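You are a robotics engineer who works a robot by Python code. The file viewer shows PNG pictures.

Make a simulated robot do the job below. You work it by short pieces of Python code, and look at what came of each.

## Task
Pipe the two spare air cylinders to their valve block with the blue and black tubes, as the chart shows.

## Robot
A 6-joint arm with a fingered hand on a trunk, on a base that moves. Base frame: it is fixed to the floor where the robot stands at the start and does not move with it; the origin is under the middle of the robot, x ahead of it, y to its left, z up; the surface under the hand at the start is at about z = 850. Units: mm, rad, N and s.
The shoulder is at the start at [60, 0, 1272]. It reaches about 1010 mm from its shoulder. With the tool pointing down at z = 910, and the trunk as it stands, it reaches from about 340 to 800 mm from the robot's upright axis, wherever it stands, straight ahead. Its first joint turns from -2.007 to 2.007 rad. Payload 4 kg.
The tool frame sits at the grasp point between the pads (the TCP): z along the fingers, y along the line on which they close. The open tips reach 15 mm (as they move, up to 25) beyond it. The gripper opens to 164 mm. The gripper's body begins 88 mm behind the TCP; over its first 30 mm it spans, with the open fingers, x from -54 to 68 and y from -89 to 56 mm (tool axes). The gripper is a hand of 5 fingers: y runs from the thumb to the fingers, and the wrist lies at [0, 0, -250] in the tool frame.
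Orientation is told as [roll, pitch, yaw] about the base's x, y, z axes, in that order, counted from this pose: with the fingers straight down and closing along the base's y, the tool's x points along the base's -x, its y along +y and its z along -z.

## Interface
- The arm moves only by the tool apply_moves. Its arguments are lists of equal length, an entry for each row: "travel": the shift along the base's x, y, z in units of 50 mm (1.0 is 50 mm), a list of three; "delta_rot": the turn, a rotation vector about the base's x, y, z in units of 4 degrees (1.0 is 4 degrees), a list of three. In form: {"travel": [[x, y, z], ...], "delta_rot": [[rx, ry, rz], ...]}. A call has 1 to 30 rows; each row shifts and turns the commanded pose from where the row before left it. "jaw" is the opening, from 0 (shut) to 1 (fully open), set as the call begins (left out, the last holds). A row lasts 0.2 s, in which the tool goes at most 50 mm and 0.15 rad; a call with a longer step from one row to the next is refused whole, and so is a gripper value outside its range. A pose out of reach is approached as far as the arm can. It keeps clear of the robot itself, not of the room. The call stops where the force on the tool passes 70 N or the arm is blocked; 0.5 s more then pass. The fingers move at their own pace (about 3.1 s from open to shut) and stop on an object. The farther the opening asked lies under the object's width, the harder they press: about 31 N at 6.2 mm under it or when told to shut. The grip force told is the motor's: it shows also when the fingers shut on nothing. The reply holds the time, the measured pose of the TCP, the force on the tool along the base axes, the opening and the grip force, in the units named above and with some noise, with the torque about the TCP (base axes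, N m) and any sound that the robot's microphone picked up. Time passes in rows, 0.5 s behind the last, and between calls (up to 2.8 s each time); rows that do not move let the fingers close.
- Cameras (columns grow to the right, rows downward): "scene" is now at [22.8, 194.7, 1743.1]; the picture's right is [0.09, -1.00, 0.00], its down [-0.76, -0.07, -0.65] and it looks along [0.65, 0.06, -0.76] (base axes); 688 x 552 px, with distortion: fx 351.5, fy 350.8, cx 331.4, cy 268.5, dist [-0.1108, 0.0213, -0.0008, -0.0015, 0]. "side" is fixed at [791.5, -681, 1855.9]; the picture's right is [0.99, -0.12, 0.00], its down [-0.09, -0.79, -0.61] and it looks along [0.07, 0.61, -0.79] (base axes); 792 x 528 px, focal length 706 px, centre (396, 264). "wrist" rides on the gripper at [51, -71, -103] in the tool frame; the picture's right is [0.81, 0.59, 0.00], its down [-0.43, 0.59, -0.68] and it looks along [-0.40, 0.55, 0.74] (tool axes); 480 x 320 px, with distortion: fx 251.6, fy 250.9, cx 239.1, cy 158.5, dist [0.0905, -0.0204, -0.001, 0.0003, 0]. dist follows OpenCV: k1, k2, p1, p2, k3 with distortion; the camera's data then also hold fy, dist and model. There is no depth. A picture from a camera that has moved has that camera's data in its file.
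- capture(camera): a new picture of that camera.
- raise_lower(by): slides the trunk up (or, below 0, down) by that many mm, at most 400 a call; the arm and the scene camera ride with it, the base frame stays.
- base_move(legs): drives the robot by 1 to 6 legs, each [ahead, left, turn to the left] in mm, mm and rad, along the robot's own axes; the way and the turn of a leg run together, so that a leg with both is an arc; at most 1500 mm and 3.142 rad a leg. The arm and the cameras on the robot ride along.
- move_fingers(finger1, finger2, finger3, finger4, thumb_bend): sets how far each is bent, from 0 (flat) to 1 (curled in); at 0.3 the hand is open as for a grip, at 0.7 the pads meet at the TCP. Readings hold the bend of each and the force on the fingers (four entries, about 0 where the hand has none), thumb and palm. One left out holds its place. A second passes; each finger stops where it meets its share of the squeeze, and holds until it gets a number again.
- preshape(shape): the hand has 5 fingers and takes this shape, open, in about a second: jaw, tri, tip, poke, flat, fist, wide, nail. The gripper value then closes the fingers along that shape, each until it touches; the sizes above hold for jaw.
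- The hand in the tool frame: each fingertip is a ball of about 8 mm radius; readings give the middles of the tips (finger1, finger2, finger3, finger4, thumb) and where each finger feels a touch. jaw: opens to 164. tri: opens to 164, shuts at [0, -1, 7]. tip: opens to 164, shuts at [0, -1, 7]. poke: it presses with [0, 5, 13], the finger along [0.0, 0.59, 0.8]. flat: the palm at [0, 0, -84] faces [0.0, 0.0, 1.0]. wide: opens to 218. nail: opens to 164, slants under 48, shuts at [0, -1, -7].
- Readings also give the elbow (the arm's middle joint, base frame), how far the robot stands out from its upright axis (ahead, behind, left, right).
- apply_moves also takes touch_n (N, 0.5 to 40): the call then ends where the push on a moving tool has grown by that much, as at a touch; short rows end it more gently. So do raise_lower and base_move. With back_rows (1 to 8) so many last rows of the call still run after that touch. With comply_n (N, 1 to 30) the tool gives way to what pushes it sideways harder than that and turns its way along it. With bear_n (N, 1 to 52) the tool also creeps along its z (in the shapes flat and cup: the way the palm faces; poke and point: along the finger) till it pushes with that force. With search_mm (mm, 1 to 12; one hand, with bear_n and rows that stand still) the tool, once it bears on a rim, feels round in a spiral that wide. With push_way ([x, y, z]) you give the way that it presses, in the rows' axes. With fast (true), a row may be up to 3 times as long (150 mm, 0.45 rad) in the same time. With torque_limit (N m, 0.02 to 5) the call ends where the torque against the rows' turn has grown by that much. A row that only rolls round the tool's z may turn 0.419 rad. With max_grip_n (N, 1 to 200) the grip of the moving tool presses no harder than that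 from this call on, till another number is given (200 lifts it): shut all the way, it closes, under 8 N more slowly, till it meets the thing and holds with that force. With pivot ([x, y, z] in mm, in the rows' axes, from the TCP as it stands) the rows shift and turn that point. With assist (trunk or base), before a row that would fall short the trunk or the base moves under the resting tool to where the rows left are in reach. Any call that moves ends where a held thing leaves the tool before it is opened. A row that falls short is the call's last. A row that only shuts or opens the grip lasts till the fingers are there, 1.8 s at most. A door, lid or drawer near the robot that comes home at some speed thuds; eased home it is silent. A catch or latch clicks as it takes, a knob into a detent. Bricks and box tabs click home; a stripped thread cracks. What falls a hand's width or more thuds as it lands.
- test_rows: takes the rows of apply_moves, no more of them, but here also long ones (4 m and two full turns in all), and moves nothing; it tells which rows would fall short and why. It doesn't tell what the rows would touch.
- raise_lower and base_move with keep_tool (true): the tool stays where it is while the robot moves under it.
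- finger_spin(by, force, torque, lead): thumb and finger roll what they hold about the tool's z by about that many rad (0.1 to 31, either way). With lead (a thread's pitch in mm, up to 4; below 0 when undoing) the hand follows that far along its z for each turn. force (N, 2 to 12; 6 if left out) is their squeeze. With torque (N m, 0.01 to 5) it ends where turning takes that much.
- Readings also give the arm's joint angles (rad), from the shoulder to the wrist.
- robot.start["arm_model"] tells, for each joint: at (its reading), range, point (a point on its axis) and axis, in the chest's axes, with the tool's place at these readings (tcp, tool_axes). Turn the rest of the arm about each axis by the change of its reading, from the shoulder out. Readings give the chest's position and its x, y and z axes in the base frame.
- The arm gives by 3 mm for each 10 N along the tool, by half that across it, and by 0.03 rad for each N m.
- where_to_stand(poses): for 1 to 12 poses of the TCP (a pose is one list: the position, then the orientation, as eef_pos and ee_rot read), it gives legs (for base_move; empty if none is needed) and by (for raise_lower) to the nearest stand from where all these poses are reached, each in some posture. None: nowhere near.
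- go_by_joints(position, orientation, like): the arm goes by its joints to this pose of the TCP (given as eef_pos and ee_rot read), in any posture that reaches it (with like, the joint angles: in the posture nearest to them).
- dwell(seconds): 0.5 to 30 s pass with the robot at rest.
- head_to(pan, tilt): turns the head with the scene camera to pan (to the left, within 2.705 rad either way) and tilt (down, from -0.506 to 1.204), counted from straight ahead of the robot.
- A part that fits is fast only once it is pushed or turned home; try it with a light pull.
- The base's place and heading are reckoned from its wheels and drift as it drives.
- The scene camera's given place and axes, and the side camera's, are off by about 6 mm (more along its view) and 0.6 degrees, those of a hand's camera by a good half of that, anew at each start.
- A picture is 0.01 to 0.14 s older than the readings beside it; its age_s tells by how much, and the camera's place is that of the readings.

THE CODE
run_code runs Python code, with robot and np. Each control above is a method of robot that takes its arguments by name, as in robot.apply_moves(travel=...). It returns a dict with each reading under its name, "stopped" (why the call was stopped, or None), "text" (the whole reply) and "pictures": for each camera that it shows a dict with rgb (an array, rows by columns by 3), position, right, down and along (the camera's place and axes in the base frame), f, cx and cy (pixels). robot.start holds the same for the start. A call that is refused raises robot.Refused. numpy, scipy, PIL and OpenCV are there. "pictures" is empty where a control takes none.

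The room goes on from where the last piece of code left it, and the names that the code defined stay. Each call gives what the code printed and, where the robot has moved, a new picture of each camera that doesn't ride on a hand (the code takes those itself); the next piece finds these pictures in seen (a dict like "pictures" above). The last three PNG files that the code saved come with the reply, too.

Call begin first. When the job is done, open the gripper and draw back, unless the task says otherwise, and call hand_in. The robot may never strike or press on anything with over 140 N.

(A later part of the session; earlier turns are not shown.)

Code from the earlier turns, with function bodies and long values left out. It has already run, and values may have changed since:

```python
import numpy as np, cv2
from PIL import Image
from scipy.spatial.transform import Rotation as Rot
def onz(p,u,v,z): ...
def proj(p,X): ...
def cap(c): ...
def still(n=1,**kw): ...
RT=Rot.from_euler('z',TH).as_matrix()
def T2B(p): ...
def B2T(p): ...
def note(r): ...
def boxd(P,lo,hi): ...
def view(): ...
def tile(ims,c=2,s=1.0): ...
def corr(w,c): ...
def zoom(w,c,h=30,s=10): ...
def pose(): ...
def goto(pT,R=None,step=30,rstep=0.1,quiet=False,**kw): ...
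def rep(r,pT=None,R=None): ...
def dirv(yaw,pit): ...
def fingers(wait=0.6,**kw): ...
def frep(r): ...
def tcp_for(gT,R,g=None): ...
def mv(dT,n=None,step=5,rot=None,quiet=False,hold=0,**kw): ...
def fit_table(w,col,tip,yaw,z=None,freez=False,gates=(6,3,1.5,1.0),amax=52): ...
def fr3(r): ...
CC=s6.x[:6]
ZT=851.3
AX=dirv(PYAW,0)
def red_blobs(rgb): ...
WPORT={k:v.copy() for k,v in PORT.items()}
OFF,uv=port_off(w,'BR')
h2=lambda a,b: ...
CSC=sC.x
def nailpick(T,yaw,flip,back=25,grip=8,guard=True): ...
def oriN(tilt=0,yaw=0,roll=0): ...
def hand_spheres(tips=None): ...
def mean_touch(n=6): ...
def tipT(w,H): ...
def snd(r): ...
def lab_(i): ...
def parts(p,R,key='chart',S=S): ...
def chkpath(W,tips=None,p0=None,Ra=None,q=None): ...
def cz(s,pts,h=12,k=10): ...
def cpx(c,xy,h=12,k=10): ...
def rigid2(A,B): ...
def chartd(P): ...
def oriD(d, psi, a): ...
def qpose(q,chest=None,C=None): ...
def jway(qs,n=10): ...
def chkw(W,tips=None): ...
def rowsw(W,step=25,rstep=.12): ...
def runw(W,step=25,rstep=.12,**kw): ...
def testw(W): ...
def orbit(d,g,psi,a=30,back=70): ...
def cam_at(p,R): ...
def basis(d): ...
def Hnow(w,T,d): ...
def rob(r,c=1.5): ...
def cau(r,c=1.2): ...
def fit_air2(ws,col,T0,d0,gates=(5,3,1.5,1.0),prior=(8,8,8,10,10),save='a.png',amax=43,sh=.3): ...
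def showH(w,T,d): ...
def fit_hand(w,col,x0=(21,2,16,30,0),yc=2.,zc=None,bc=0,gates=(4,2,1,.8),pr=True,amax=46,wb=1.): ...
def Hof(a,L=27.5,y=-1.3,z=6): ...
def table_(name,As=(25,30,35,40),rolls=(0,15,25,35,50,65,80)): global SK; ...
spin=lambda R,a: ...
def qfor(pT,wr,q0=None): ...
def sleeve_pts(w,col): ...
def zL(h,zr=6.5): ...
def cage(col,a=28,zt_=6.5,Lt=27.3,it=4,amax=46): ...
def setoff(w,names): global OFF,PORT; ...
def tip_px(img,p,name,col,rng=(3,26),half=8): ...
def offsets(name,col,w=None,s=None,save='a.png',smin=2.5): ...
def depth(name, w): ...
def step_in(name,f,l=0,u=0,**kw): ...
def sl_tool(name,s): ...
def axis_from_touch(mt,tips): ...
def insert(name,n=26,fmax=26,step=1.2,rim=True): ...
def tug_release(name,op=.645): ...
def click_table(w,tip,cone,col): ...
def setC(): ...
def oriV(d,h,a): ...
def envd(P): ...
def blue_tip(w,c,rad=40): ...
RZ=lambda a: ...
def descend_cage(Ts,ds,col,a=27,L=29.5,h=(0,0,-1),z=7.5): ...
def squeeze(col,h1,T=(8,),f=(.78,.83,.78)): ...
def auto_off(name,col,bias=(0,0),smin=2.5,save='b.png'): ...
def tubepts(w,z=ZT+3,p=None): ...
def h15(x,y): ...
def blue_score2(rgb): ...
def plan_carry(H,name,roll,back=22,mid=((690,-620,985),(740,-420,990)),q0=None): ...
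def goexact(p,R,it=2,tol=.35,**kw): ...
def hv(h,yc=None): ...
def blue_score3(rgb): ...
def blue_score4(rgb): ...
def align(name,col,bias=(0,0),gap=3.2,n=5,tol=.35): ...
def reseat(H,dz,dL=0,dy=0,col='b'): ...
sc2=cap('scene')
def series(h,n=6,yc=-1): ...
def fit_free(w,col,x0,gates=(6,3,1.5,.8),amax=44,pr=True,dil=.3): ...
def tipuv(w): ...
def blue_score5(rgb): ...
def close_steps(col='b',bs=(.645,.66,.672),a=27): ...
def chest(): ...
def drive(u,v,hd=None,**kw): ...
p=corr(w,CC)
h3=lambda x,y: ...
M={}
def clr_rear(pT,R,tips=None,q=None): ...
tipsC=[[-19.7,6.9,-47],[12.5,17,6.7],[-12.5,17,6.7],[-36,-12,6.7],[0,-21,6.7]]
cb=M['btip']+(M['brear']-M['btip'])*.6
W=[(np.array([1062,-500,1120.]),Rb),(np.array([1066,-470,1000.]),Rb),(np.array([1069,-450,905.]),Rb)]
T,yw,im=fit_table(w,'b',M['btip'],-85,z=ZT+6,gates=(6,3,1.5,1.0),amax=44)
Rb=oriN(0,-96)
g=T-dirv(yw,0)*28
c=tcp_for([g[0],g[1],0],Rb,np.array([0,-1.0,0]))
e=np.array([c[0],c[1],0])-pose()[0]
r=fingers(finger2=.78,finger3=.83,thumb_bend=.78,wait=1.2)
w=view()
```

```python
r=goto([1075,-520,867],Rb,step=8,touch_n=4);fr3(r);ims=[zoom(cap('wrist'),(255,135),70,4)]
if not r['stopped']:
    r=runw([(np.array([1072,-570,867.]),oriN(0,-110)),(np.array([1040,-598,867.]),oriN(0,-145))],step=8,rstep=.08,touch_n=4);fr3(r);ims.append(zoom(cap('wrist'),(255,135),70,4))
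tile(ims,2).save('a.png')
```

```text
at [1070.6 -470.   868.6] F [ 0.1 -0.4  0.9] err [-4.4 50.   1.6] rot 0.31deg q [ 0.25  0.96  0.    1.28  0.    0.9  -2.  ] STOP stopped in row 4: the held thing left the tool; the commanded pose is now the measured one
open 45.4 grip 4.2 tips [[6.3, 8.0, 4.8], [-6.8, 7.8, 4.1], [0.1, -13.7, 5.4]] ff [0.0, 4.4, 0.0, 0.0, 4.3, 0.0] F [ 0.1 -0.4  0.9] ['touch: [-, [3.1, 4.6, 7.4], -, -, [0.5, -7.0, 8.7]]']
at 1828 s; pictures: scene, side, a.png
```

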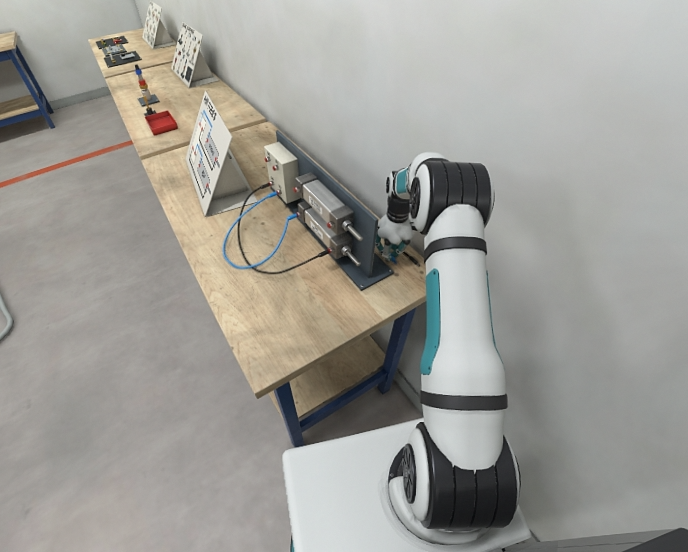

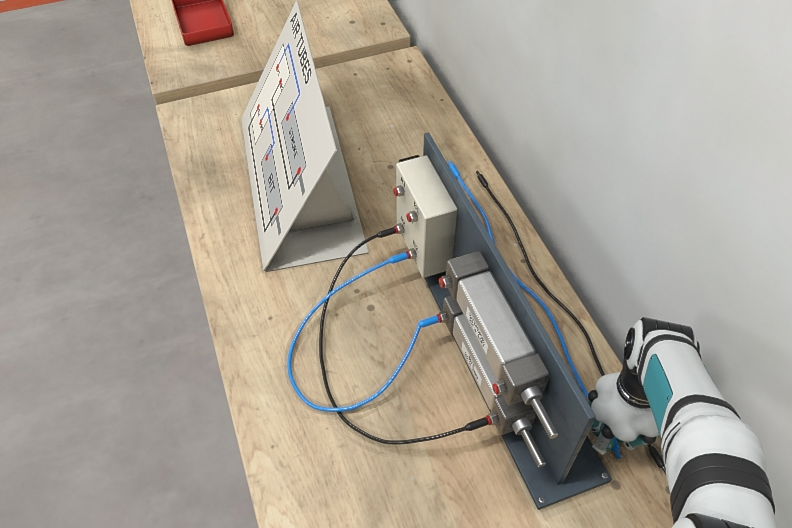

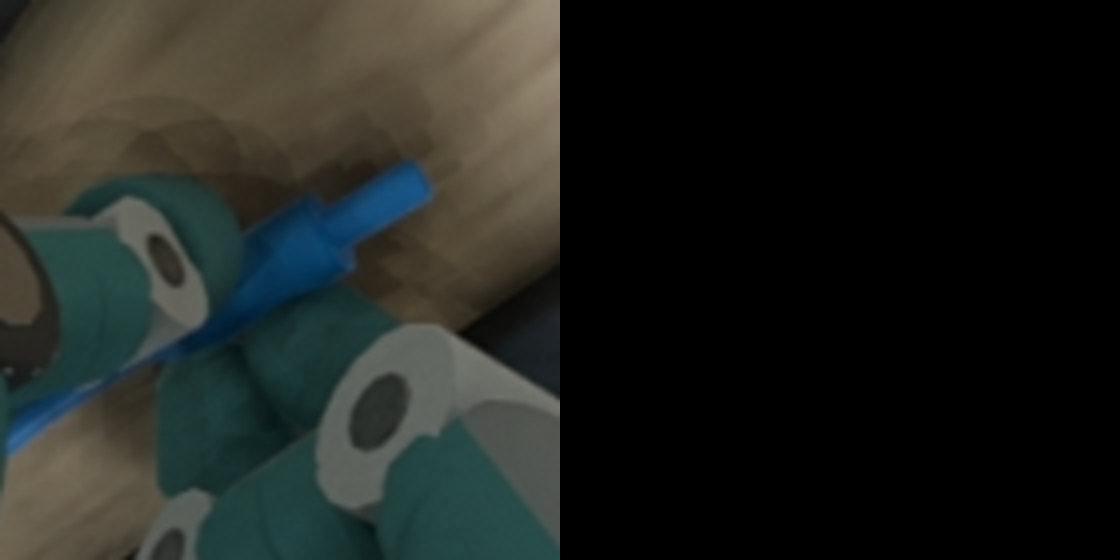

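```python
def drag(W,step=10,rstep=.08,**kw):
    ims=[]
    for x in W:
        for k in range(4):
            r=runw([x],step=step,rstep=rstep,**kw)
            ff=r['finger forces']
            if not(r['stopped'] and 'left the tool' in r['stopped'] and ff[4]>1.5): break
        ims.append(zoom(cap('wrist'),(255,135),70,3));print('   ff',ff)
        if r['stopped'] or ff[4]<1: break
    tile(ims,min(4,len(ims))).save('a.png');return r
r=drag([(np.array([1075,-530,867.]),Rb),(np.array([1072,-570,867.]),oriN(0,-110)),(np.array([1040,-598,867.]),oriN(0,-145)),(np.array([980,-605,867.]),oriN(0,-168))],touch_n=4)
```

```text
at [1070.3 -473.4  868.6] F [-0.4 -0.3  0.5] err [-4.7 56.6  1.6] rot 0.30deg q [ 0.26  0.95  0.    1.29  0.    0.89 -2.01] STOP stopped in row 2: the held thing left the tool; the commanded pose is now the measured one
at [1073.9 -518.9  868.4] F [-0.1 -2.2  4.2] err [-1.1 11.1  1.4] rot 0.31deg q [ 0.3   0.87  0.    1.46  0.    0.81 -2.05] STOP stopped in row 6: the force on the tool changed by as much as was asked; the commanded pose now lies on the row's line, as far along as the tool got
   ff [0.0, 5.3, 0.0, 0.0, 4.9, 0.1]
at 1832 s; pictures: scene, side, a.png
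```

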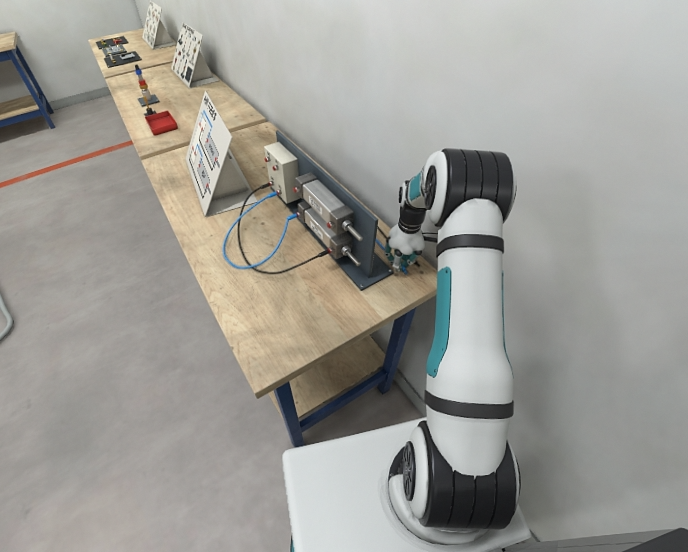

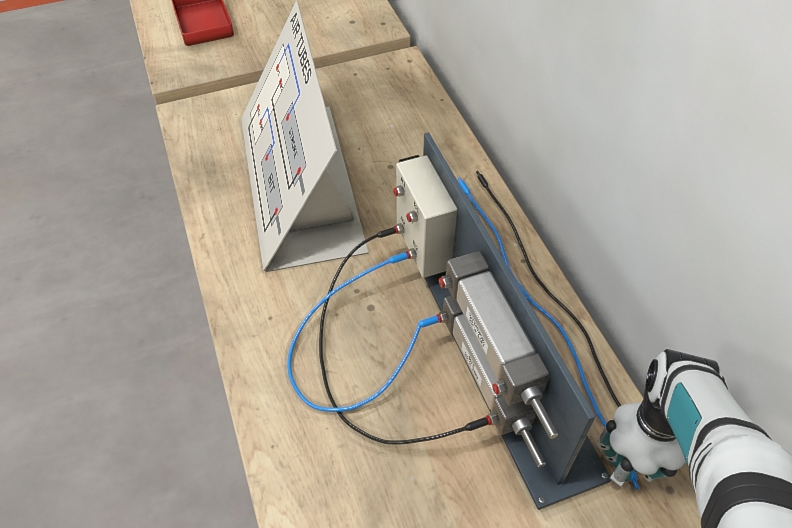

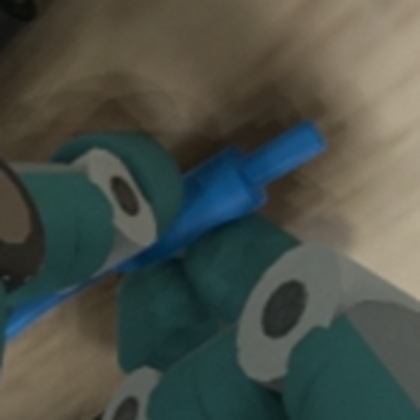

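```python
r=mv([2,0,5],hold=1);fr3(r)
r=drag([(np.array([1075,-565,874.]),oriN(0,-108)),(np.array([1045,-598,874.]),oriN(0,-145)),(np.array([980,-607,874.]),oriN(0,-168)),(np.array([900,-610,874.]),oriN(0,-176))],touch_n=4)
```

```text
at [1074.7 -518.6  869.1] F [-0.1 -0.5  0. ] q [ 0.3   0.86  0.    1.46  0.    0.81 -2.05] STOP stopped in row 3: the held thing left the tool; the commanded pose is now the measured one
open 44.6 grip 1.8 tips [[6.3, 8.0, 4.8], [-6.8, 7.8, 4.1], [-0.1, -12.5, 5.7]] ff [0.0, 0.0, 0.1, 0.0, 3.1, 0.0] F [-0.1 -0.5  0. ] ['touch: [-, -, -, -, [-0.2, -6.3, 9.7]]']
at [1074.6 -564.   873.5] F [0.2 1.3 1.3] err [-0.4  1.  -0.5] rot 0.13deg q [ 0.34  0.77  0.    1.62  0.    0.75 -1.89] 
   ff [0.0, 0.0, 0.0, 0.0, 1.2, 0.1]
at [1044.6 -595.8  874.4] F [-0.5  0.5  0.4] err [-0.4  2.2  0.4] rot 0.16deg q [ 0.34  0.68  0.    1.79  0.    0.67 -1.24] 
   ff [0.0, 0.0, 0.0, 0.0, 0.0, 0.0]
at 1837 s; pictures: scene, side, a.png
```

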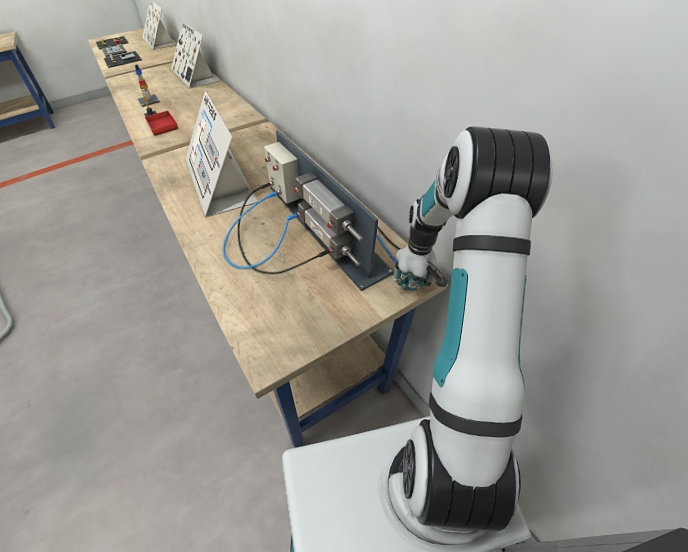

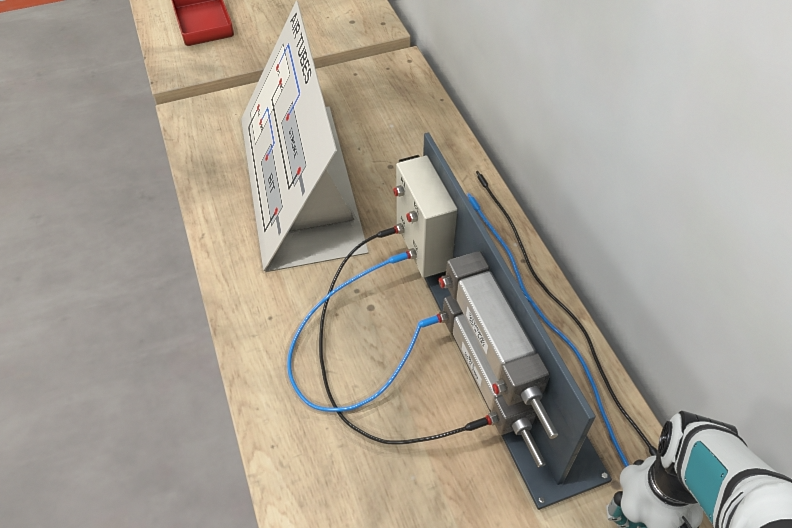

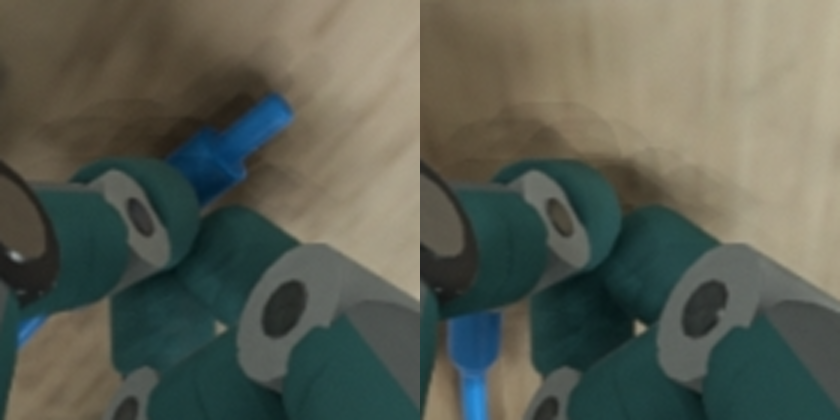

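```python
r=runw([(np.array([1045,-596,910.]),oriN(0,-140)),(np.array([1040,-585,930.]),oriN(0,-115))],step=12)
r=note(robot.preshape(shape='nail'));r=note(still(14,jaw=.16,max_grip_n=24));r=note(robot.dwell(seconds=1.5));frep(r);tipsN=r['fingertips']
w=view();Image.fromarray(w['rgb']).resize((960,640),Image.LANCZOS).save('c.png')
```

```text
at [1040.6 -586.   930.2] F [-0.3 -0.9 -0.4] err [ 0.6 -1.   0.2] rot 0.23deg q [ 0.32  0.59  0.    1.77 -0.    0.78 -1.74] 
bend [0.08, 0.7, 0.7, 0.0, 0.58] tips [[109.9, -35.2, -7.5], [12.1, 17.3, -8.1], [-11.6, 16.6, -8.1], [-111.1, -36.1, -10.1], [0.0, -21.0, -7.0]] ff [0.0, 0.1, 0.1, 0.0, 0.0, 0.0] grip 0.0 open 26.7
at 1847 s; pictures: scene, side, c.png
```

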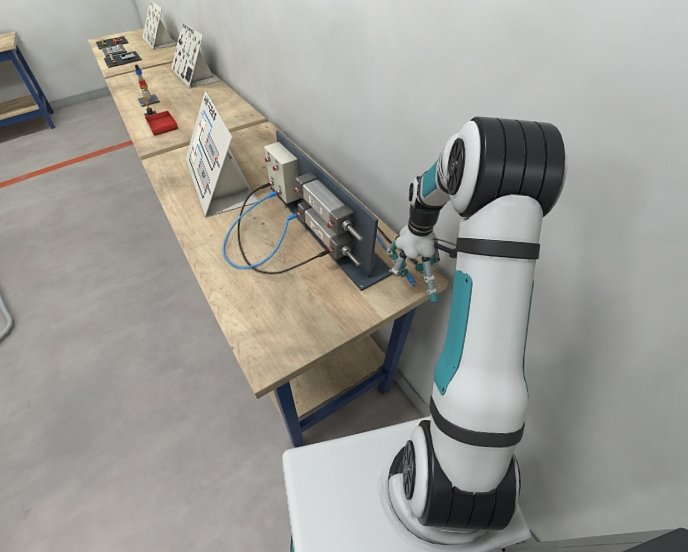

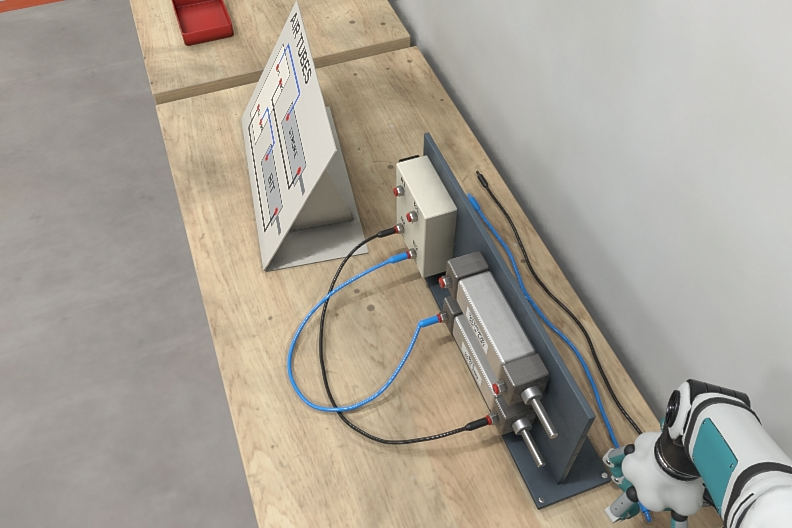

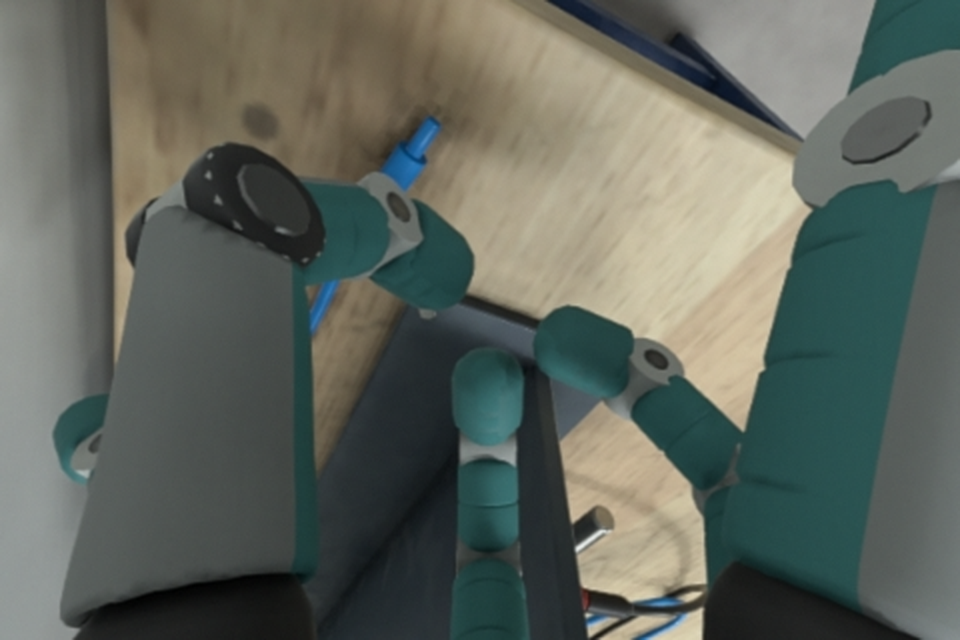

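```python
p=corr(w,CC);a=B2T(onz(p,*h2(434,120),ZT+6));b=B2T(onz(p,*h2(395,178),ZT+6));print(a,b)
T,yw,im=fit_table(w,'b',a,np.degrees(np.arctan2(*(a-b)[[1,0]])),z=ZT+6,gates=(4,2,1),amax=30);Image.fromarray(im).save('a.png')
print(B2T(onz(p,*h2(322,308),ZT+3)))
for yaw in (-90,-95,-100,-105):
    R=oriN(0,yaw);g=T-dirv(yw,0)*24;c=tcp_for([g[0],g[1],0],R,np.array([0,-1.5,0]));c[2]=853
    print(yaw,clr_rear(c,R,tipsN),'idle',[(c+B2T(R@np.array(tipsN[i]))).round(0) for i in(0,3)])
```

```text
[1066.07 -595.94  857.3 ] [1069.57 -570.02  857.3 ]
sleeve tip [1065.8 -595.3  857.3] yaw -98.3 n 97 rms 0.18
[1073.56 -491.9   854.3 ]
-90 {'table': 0, 'foot': 10, 'plate': 46, 'cyl': 49, 'wall': 18} idle [array([1103., -681.,  860.]), array([1104., -460.,  863.])]
-95 {'table': 0, 'foot': 8, 'plate': 47, 'cyl': 49, 'wall': 24} idle [array([1093., -684.,  860.]), array([1113., -464.,  863.])]
-100 {'table': 0, 'foot': 6, 'plate': 49, 'cyl': 51, 'wall': 30} idle [array([1083., -686.,  860.]), array([1123., -468.,  863.])]
-105 {'table': 0, 'foot': 3, 'plate': 52, 'cyl': 53, 'wall': 29} idle [array([1073., -686.,  860.]), array([1131., -473.,  863.])]
at 1847 s; pictures: a.png
```

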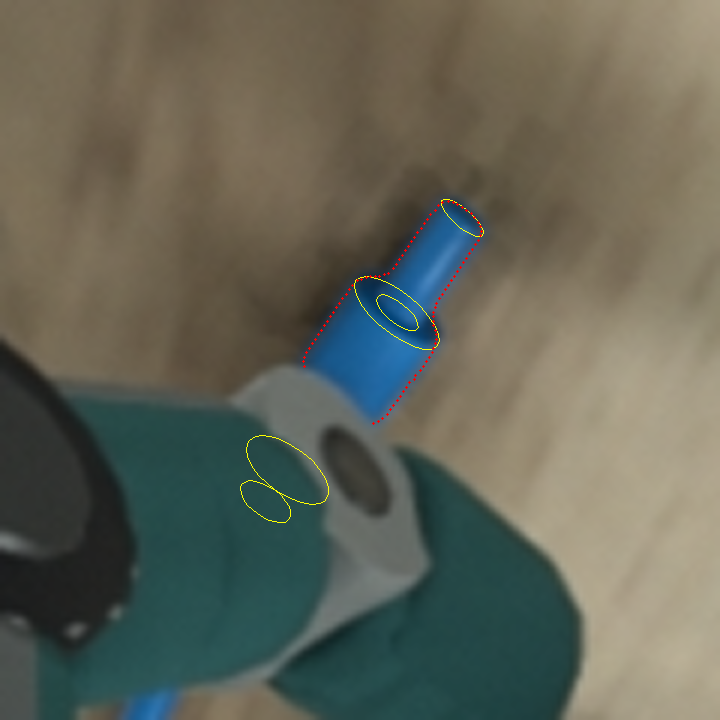

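```python
g=T-dirv(yw,0)*26
r=goto([g[0]-1.5,g[1],900],oriN(0,-88),step=10,touch_n=4)
r=nailpick(np.array([g[0],g[1],0]),-88,True,back=0)
w=view();Image.fromarray(w['rgb']).resize((960,640),Image.LANCZOS).save('c.png')
```

```text
at [1069.  -570.5  899.6] F [-0.3 -0.4 -0.2] err [ 0.9 -1.  -0.4] rot 0.41deg q [ 0.35  0.71  0.    1.66  0.01  0.78 -2.24] 
at [1066.5 -570.3  850.5] F [-0.6  0.1  0.3] q [ 0.34  0.8   0.    1.65  0.01  0.69 -2.25] STOP stopped in row 14: the force on the tool changed by as much as was asked; the commanded pose now lies on the row's line, as far along as the tool got
open 11.3 grip 4.5 tips [[8.2, 10.8, -7.0], [-6.7, 9.9, -8.6], [0.1, -13.4, -8.0]] ff [0.2, 3.0, 2.1, 3.7, 4.3, 0.0] F [1.  0.9 5.8] ['touch: [-, [6.9, 7.1, -5.5], [-6.3, 4.7, -6.6], [-106.0, -34.8, 1.0], [-0.3, -7.7, -7.6]]']
at [1066.9 -568.3  865.3] F [ 0.3 -0.2 -0.8] q [ 0.34  0.77  0.    1.66 -0.    0.71 -2.24] 
open 10.4 grip 8.3 tips [[7.1, 10.4, -8.2], [-7.4, 9.1, -7.5], [0.1, -13.4, -8.0]] ff [0.1, 3.6, 3.5, 0.2, 6.3, 0.0] F [ 0.3 -0.2 -0.8] ['touch: [-, [7.2, 5.7, -6.5], [-6.1, 4.9, -6.7], -, [-0.1, -7.8, -6.8]]']
at 1860 s; pictures: scene, side, c.png
```

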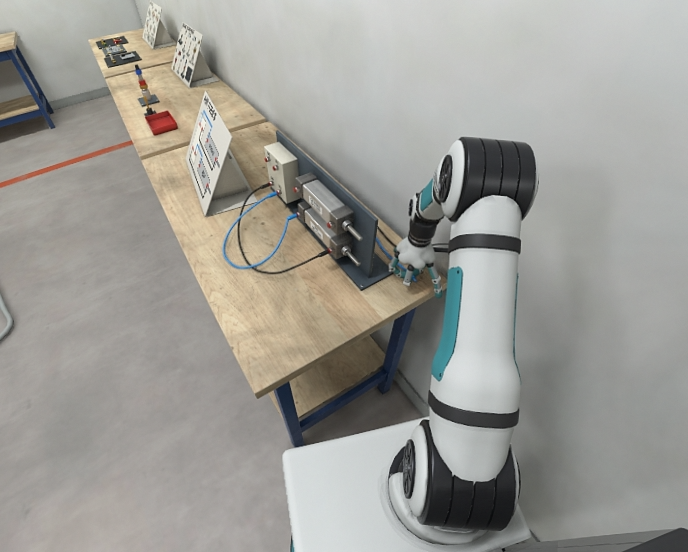

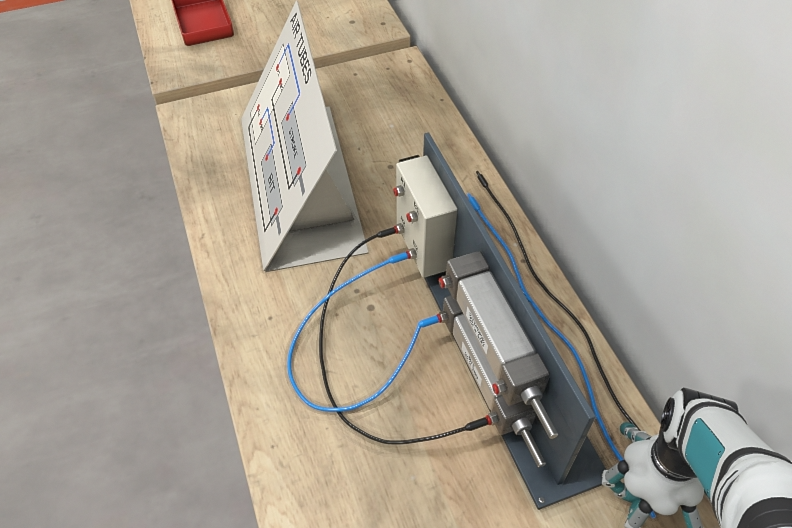

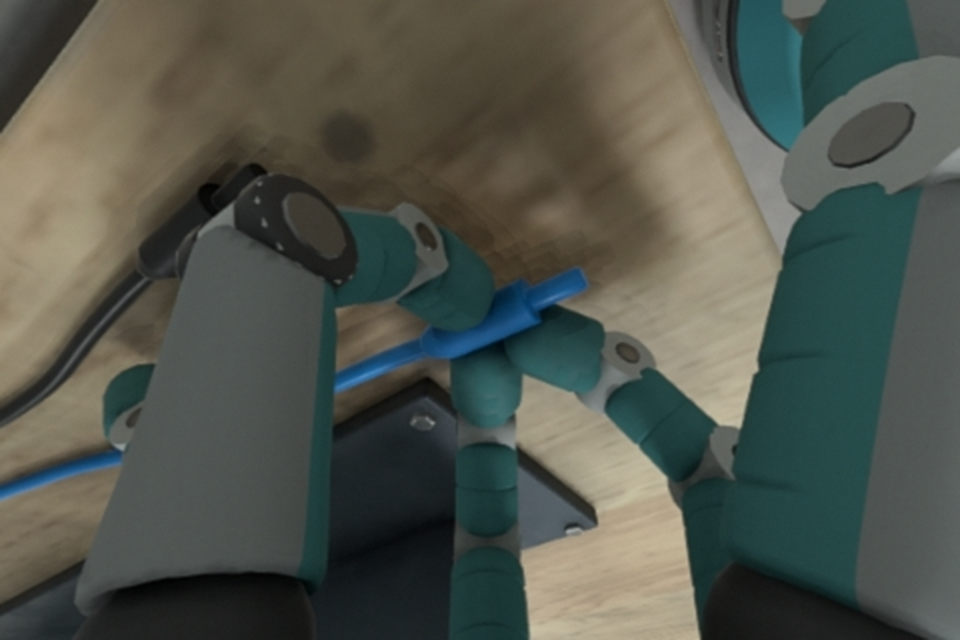

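```python
W=[(np.array([1060,-595,876.]),oriN(0,-100)),(np.array([1025,-612,876.]),oriN(0,-130)),(np.array([950,-617,876.]),oriN(0,-168)),(np.array([800,-622,876.]),oriN(0,-178)),(np.array([690,-620,876.]),oriN(0,-192)),(np.array([630,-565,876.]),oriN(0,-235)),(np.array([610,-450,876.]),oriN(0,-262))]
chkw(W);print([clr_rear(*x)['wall'] for x in W[:3]])
r=drag(W,step=14,rstep=.1)
```

```text
way {'table': 6, 'panel': 8, 'fit': 122, 'chart': 352, 'wall': 33} ikerr 0.0 margin 0.35 min|q5| 0.47 qend [-0.5   0.8   0.    1.56 -0.    0.78  1.64]
[39, 52, 116]
at [1059.4 -594.9  876.4] F [ 0.7  0.5 -0.4] err [-0.6  0.1  0.4] rot 0.29deg q [ 0.36  0.7   0.    1.76  0.    0.68 -2.04] 
   ff [0.0, 3.5, 3.9, 0.0, 6.6, 0.1]
at [1026.1 -614.1  875.8] F [-0.7  0.7 -0.2] err [ 1.1 -2.1 -0.2] rot 0.31deg q [ 0.32  0.64  0.    1.88  0.    0.63 -1.49] 
   ff [0.0, 3.9, 3.9, 0.0, 7.4, 0.0]
at [ 947.6 -615.2  875.8] F [-0.3 -0.5 -0.2] err [-2.4  1.8 -0.2] rot 0.27deg q [ 0.19  0.56  0.    2.02  0.    0.56 -0.69] 
   ff [0.0, 3.6, 5.0, 0.1, 7.5, 0.0]
at [ 803.2 -624.2  877.2] F [ 0.4 -1.  -0.9] err [ 3.2 -2.2  1.2] rot 0.17deg q [-0.12  0.45  0.    2.21  0.01  0.48 -0.22] 
   ff [0.0, 3.2, 5.1, 0.0, 7.2, 0.1]
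at [ 689.2 -621.3  875.2] F [ 1.1  0.3 -1. ] err [-0.8 -1.3 -0.8] rot 0.60deg q [-0.4   0.46  0.    2.21 -0.02  0.47  0.34] 
   ff [0.1, 3.1, 5.4, 0.1, 7.3, 0.0]
at [ 628.8 -563.9  877.9] F [-0.5 -0.1  0. ] err [-1.2  1.1  1.9] rot 0.37deg q [-0.5   0.57  0.    1.99  0.    0.58  1.17] 
   ff [0.0, 2.9, 5.4, 0.1, 7.2, 0.0]
at [ 612.4 -449.1  875.7] F [ 0.1 -0.4  0.5] err [ 2.4  0.9 -0.3] rot 0.34deg q [-0.49  0.8   0.    1.57 -0.    0.77  1.64] 
   ff [0.0, 2.8, 5.9, 0.0, 7.6, 0.1]
at 1876 s; pictures: scene, side, a.png
```

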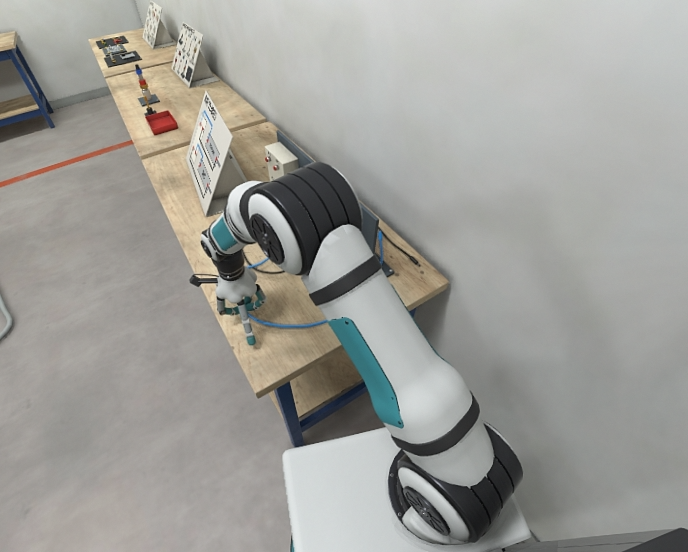

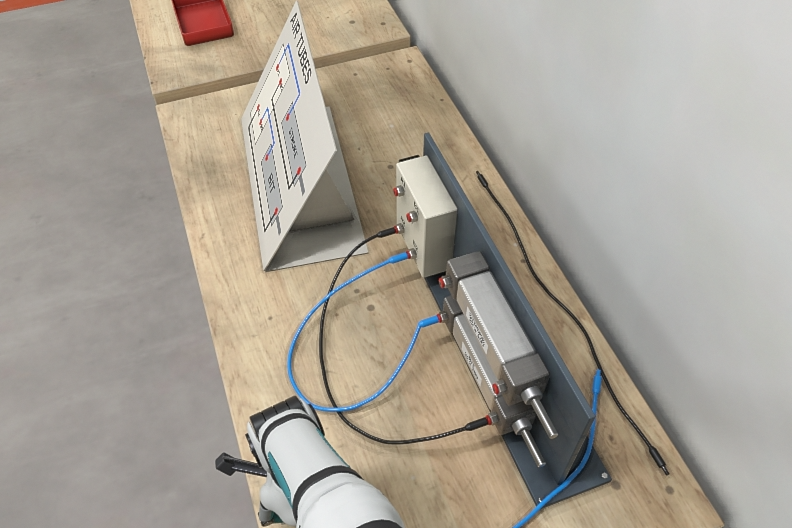

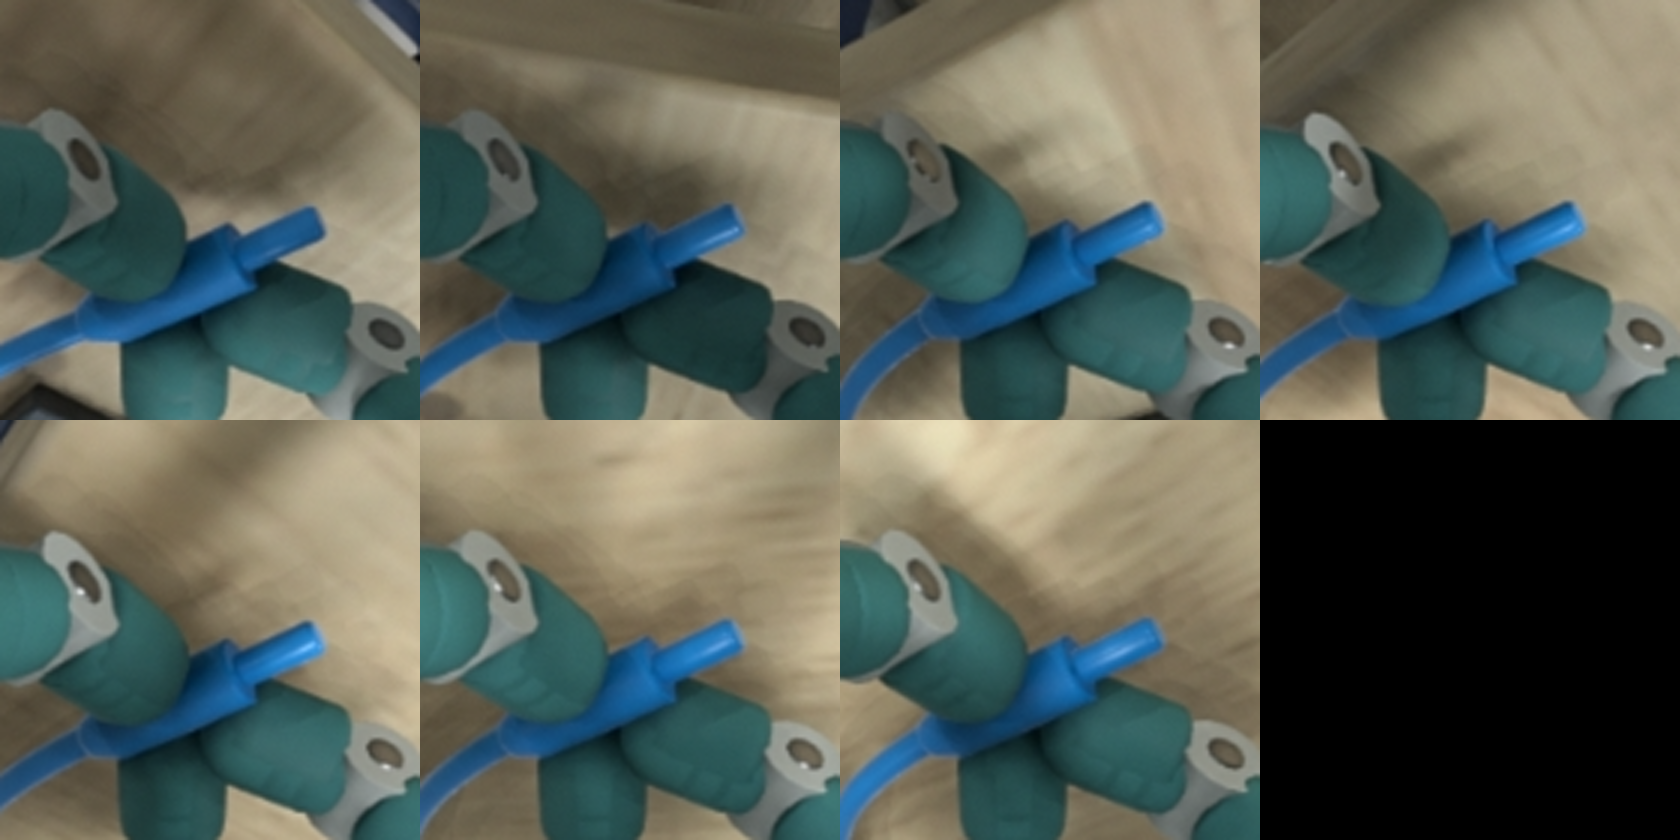

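```python
r=mv([5,0,30],step=10)
for tgt in [(330,-1035,None),(170,-800,35),(130,-480,0)]:
    r=drive(*tgt,keep_tool=True);rep(r);print(r['finger forces'])
    if r['stopped']: break
r=note(robot.head_to(pan=.1,tilt=1.0))
```

```text
at [ 617.5 -450.   904.1] F [ 0.3  0.1 -0.6] q [-0.48  0.74  0.    1.58 -0.    0.81  1.63] 
chest [  338. -1037.  1169.] hd 73.9 
at [ 619.3 -449.   904.4] F [ 0.1  0.2 -0.4] q [0.18 0.74 0.   1.57 0.   0.82 0.96] 
[0.0, 3.0, 6.1, 0.1, 7.6, 0.0]
chest [ 169. -804. 1168.] hd 34.2 
at [ 629.7 -456.8  904.6] F [ 0.7 -0.5 -0.6] q [-0.05  0.58  0.    1.87  0.01  0.69  0.51] 
[0.0, 3.1, 6.0, 0.0, 7.4, 0.0]
chest [ 130. -489. 1169.] hd -0.5 
at [ 627.8 -467.3  904.9] F [-0.5 -1.3 -0.4] q [-0.05  0.44  0.    2.13  0.01  0.58 -0.07] 
[0.0, 3.6, 5.6, 0.0, 7.6, 0.0]
at 1910 s; pictures: scene, side
```

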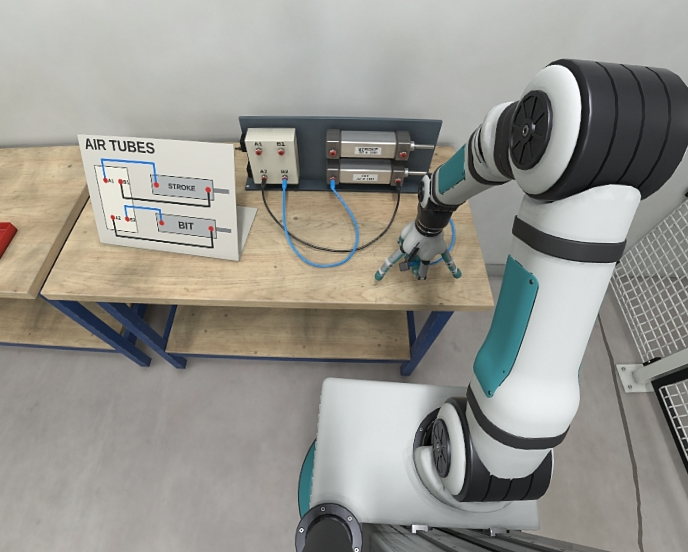

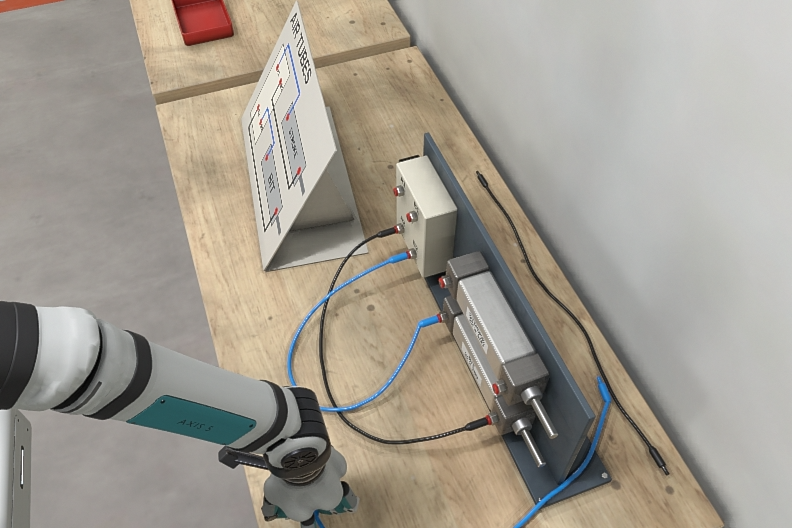

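```python
def regscene(sc):
    p=corr(sc,CSC);B=red_blobs(sc['rgb']);out={}
    for n in WPORT:
        uv=proj(p,T2B(WPORT[n]+OFF+AX*2));d=np.linalg.norm(B[:,:2]-uv,axis=1)
        if d.min()<12: out[n]=B2T(onz(p,*B[d.argmin(),:2],WPORT[n][2]))-AX*2-WPORT[n];print(n,out[n].round(1),round(d.min(),1))
    return out
sc=cap('scene');o=regscene(sc);ps=corr(sc,CSC)
for uv in ((493,305),(42,293),(250,300),(240,259),(97,242)): print(uv,B2T(onz(ps,*uv,ZT)).round(0))
print('before:');o=regscene(sc2)
for uv in ((535,262),(5,245),(235,208),(74,189)): print(uv,B2T(onz(corr(sc2,CSC),*uv,ZT)).round(0))
```

```text
A1 [-17.1   6.6   0. ] 2.9
B1 [-16.2   6.9   0. ] 2.6
SC [-14.5   9.    0. ] 2.4
SR [-9.9  9.9  0. ] 1.5
(493, 305) [ 557. -675.  851.]
(42, 293) [494. 499. 851.]
(250, 300) [525. -68. 851.]
(240, 259) [643. -17. 851.]
(97, 242) [668. 413. 851.]
before:
A1 [-7.3  6.1  0. ] 0.3
B1 [-6.3  6.6  0. ] 0.1
B2 [-5.8  5.7  0. ] 0.3
SR [-1.9 10.9  0. ] 2.4
(535, 262) [ 563. -674.  851.]
(5, 245) [503. 501. 851.]
(235, 208) [650. -14. 851.]
(74, 189) [684. 414. 851.]
at 1910 s; pictures: none, as the robot has not moved
```

```python
OFF=np.array([-12.,6.5,0]);PORT={k:WPORT[k]+OFF for k in WPORT}
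W=[(np.array([595,-420,880.]),oriN(0,100)),(np.array([570,-250,880.]),oriN(0,96)),(np.array([562,-70,878.]),oriN(0,92))]
if chkw(W): r=drag(W,step=14,rstep=.1)
```

```text
way {'table': 14, 'panel': 232, 'fit': 218, 'chart': 65, 'wall': 504} ikerr 0.0 margin 0.36 min|q5| 0.48 qend [-0.85  0.73  0.    1.68 -0.    0.72  0.81]
at [ 596.7 -419.8  879.2] F [-0.1  0.1  0.3] err [ 1.7  0.2 -0.8] rot 0.41deg q [-0.17  0.45  0.    2.2   0.01  0.48 -0.03] 
   ff [0.0, 3.6, 5.7, 0.0, 7.6, 0.0]
at [ 568.4 -252.2  879.7] F [-0.2 -1.3  0.6] err [-1.6 -2.2 -0.3] rot 0.19deg q [-0.56  0.51  0.    2.1  -0.    0.54  0.46] 
   ff [0.1, 3.4, 5.6, 0.0, 7.4, 0.0]
at [562.9 -67.8 878.8] F [-0.5  0.1 -0.6] err [0.9 2.2 0.8] rot 0.24deg q [-0.85  0.73  0.    1.69 -0.    0.72  0.81] 
   ff [0.0, 3.5, 5.3, 0.0, 7.4, 0.0]
at 1919 s; pictures: scene, side, a.png
```

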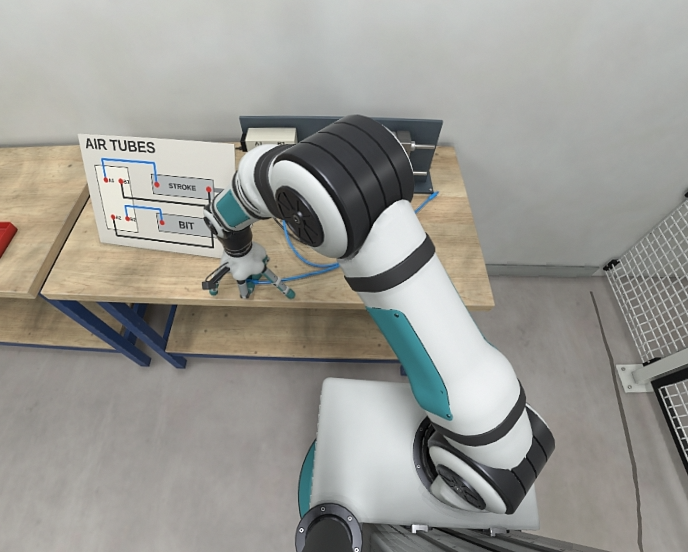

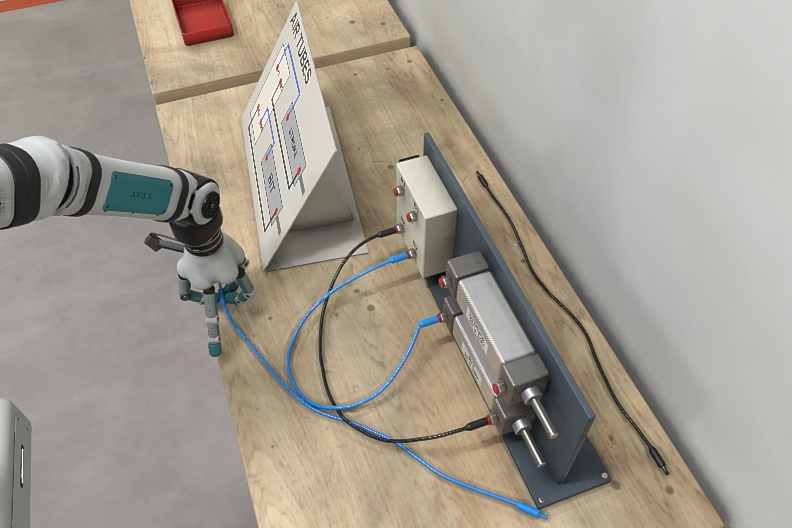

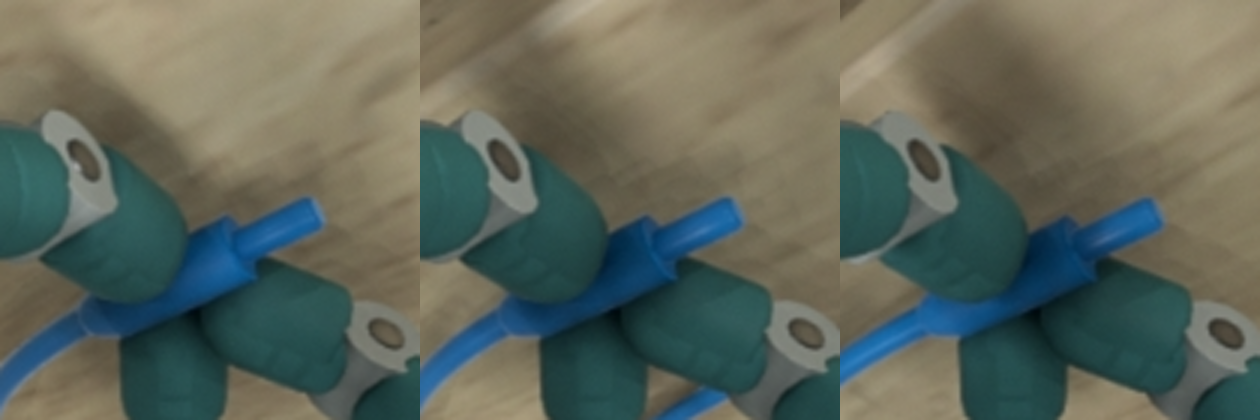

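```python
W=[(np.array([552,50,878.]),oriN(0,93))]
if chkw(W): r=drag(W,step=14,rstep=.1)
s=cap('side');sc=cap('scene');Image.fromarray(zoom(s,(400,430),100,6)).save('a.png')
```

```text
way {'table': 13, 'panel': 274, 'fit': 262, 'chart': 65, 'wall': 564} ikerr 0.0 margin 0.51 min|q5| 0.76 qend [-0.98  0.94  0.    1.29  0.    0.91  0.92]
at [551.8  49.9 875.2] F [ 0.4  0.  -0.7] err [-0.2 -0.1 -2.8] rot 0.42deg q [-0.99  0.93  0.    1.31 -0.    0.9   0.94] 
   ff [0.0, 3.8, 5.2, 0.0, 7.3, 0.0]
at 1921 s; pictures: scene, side, a.png
```

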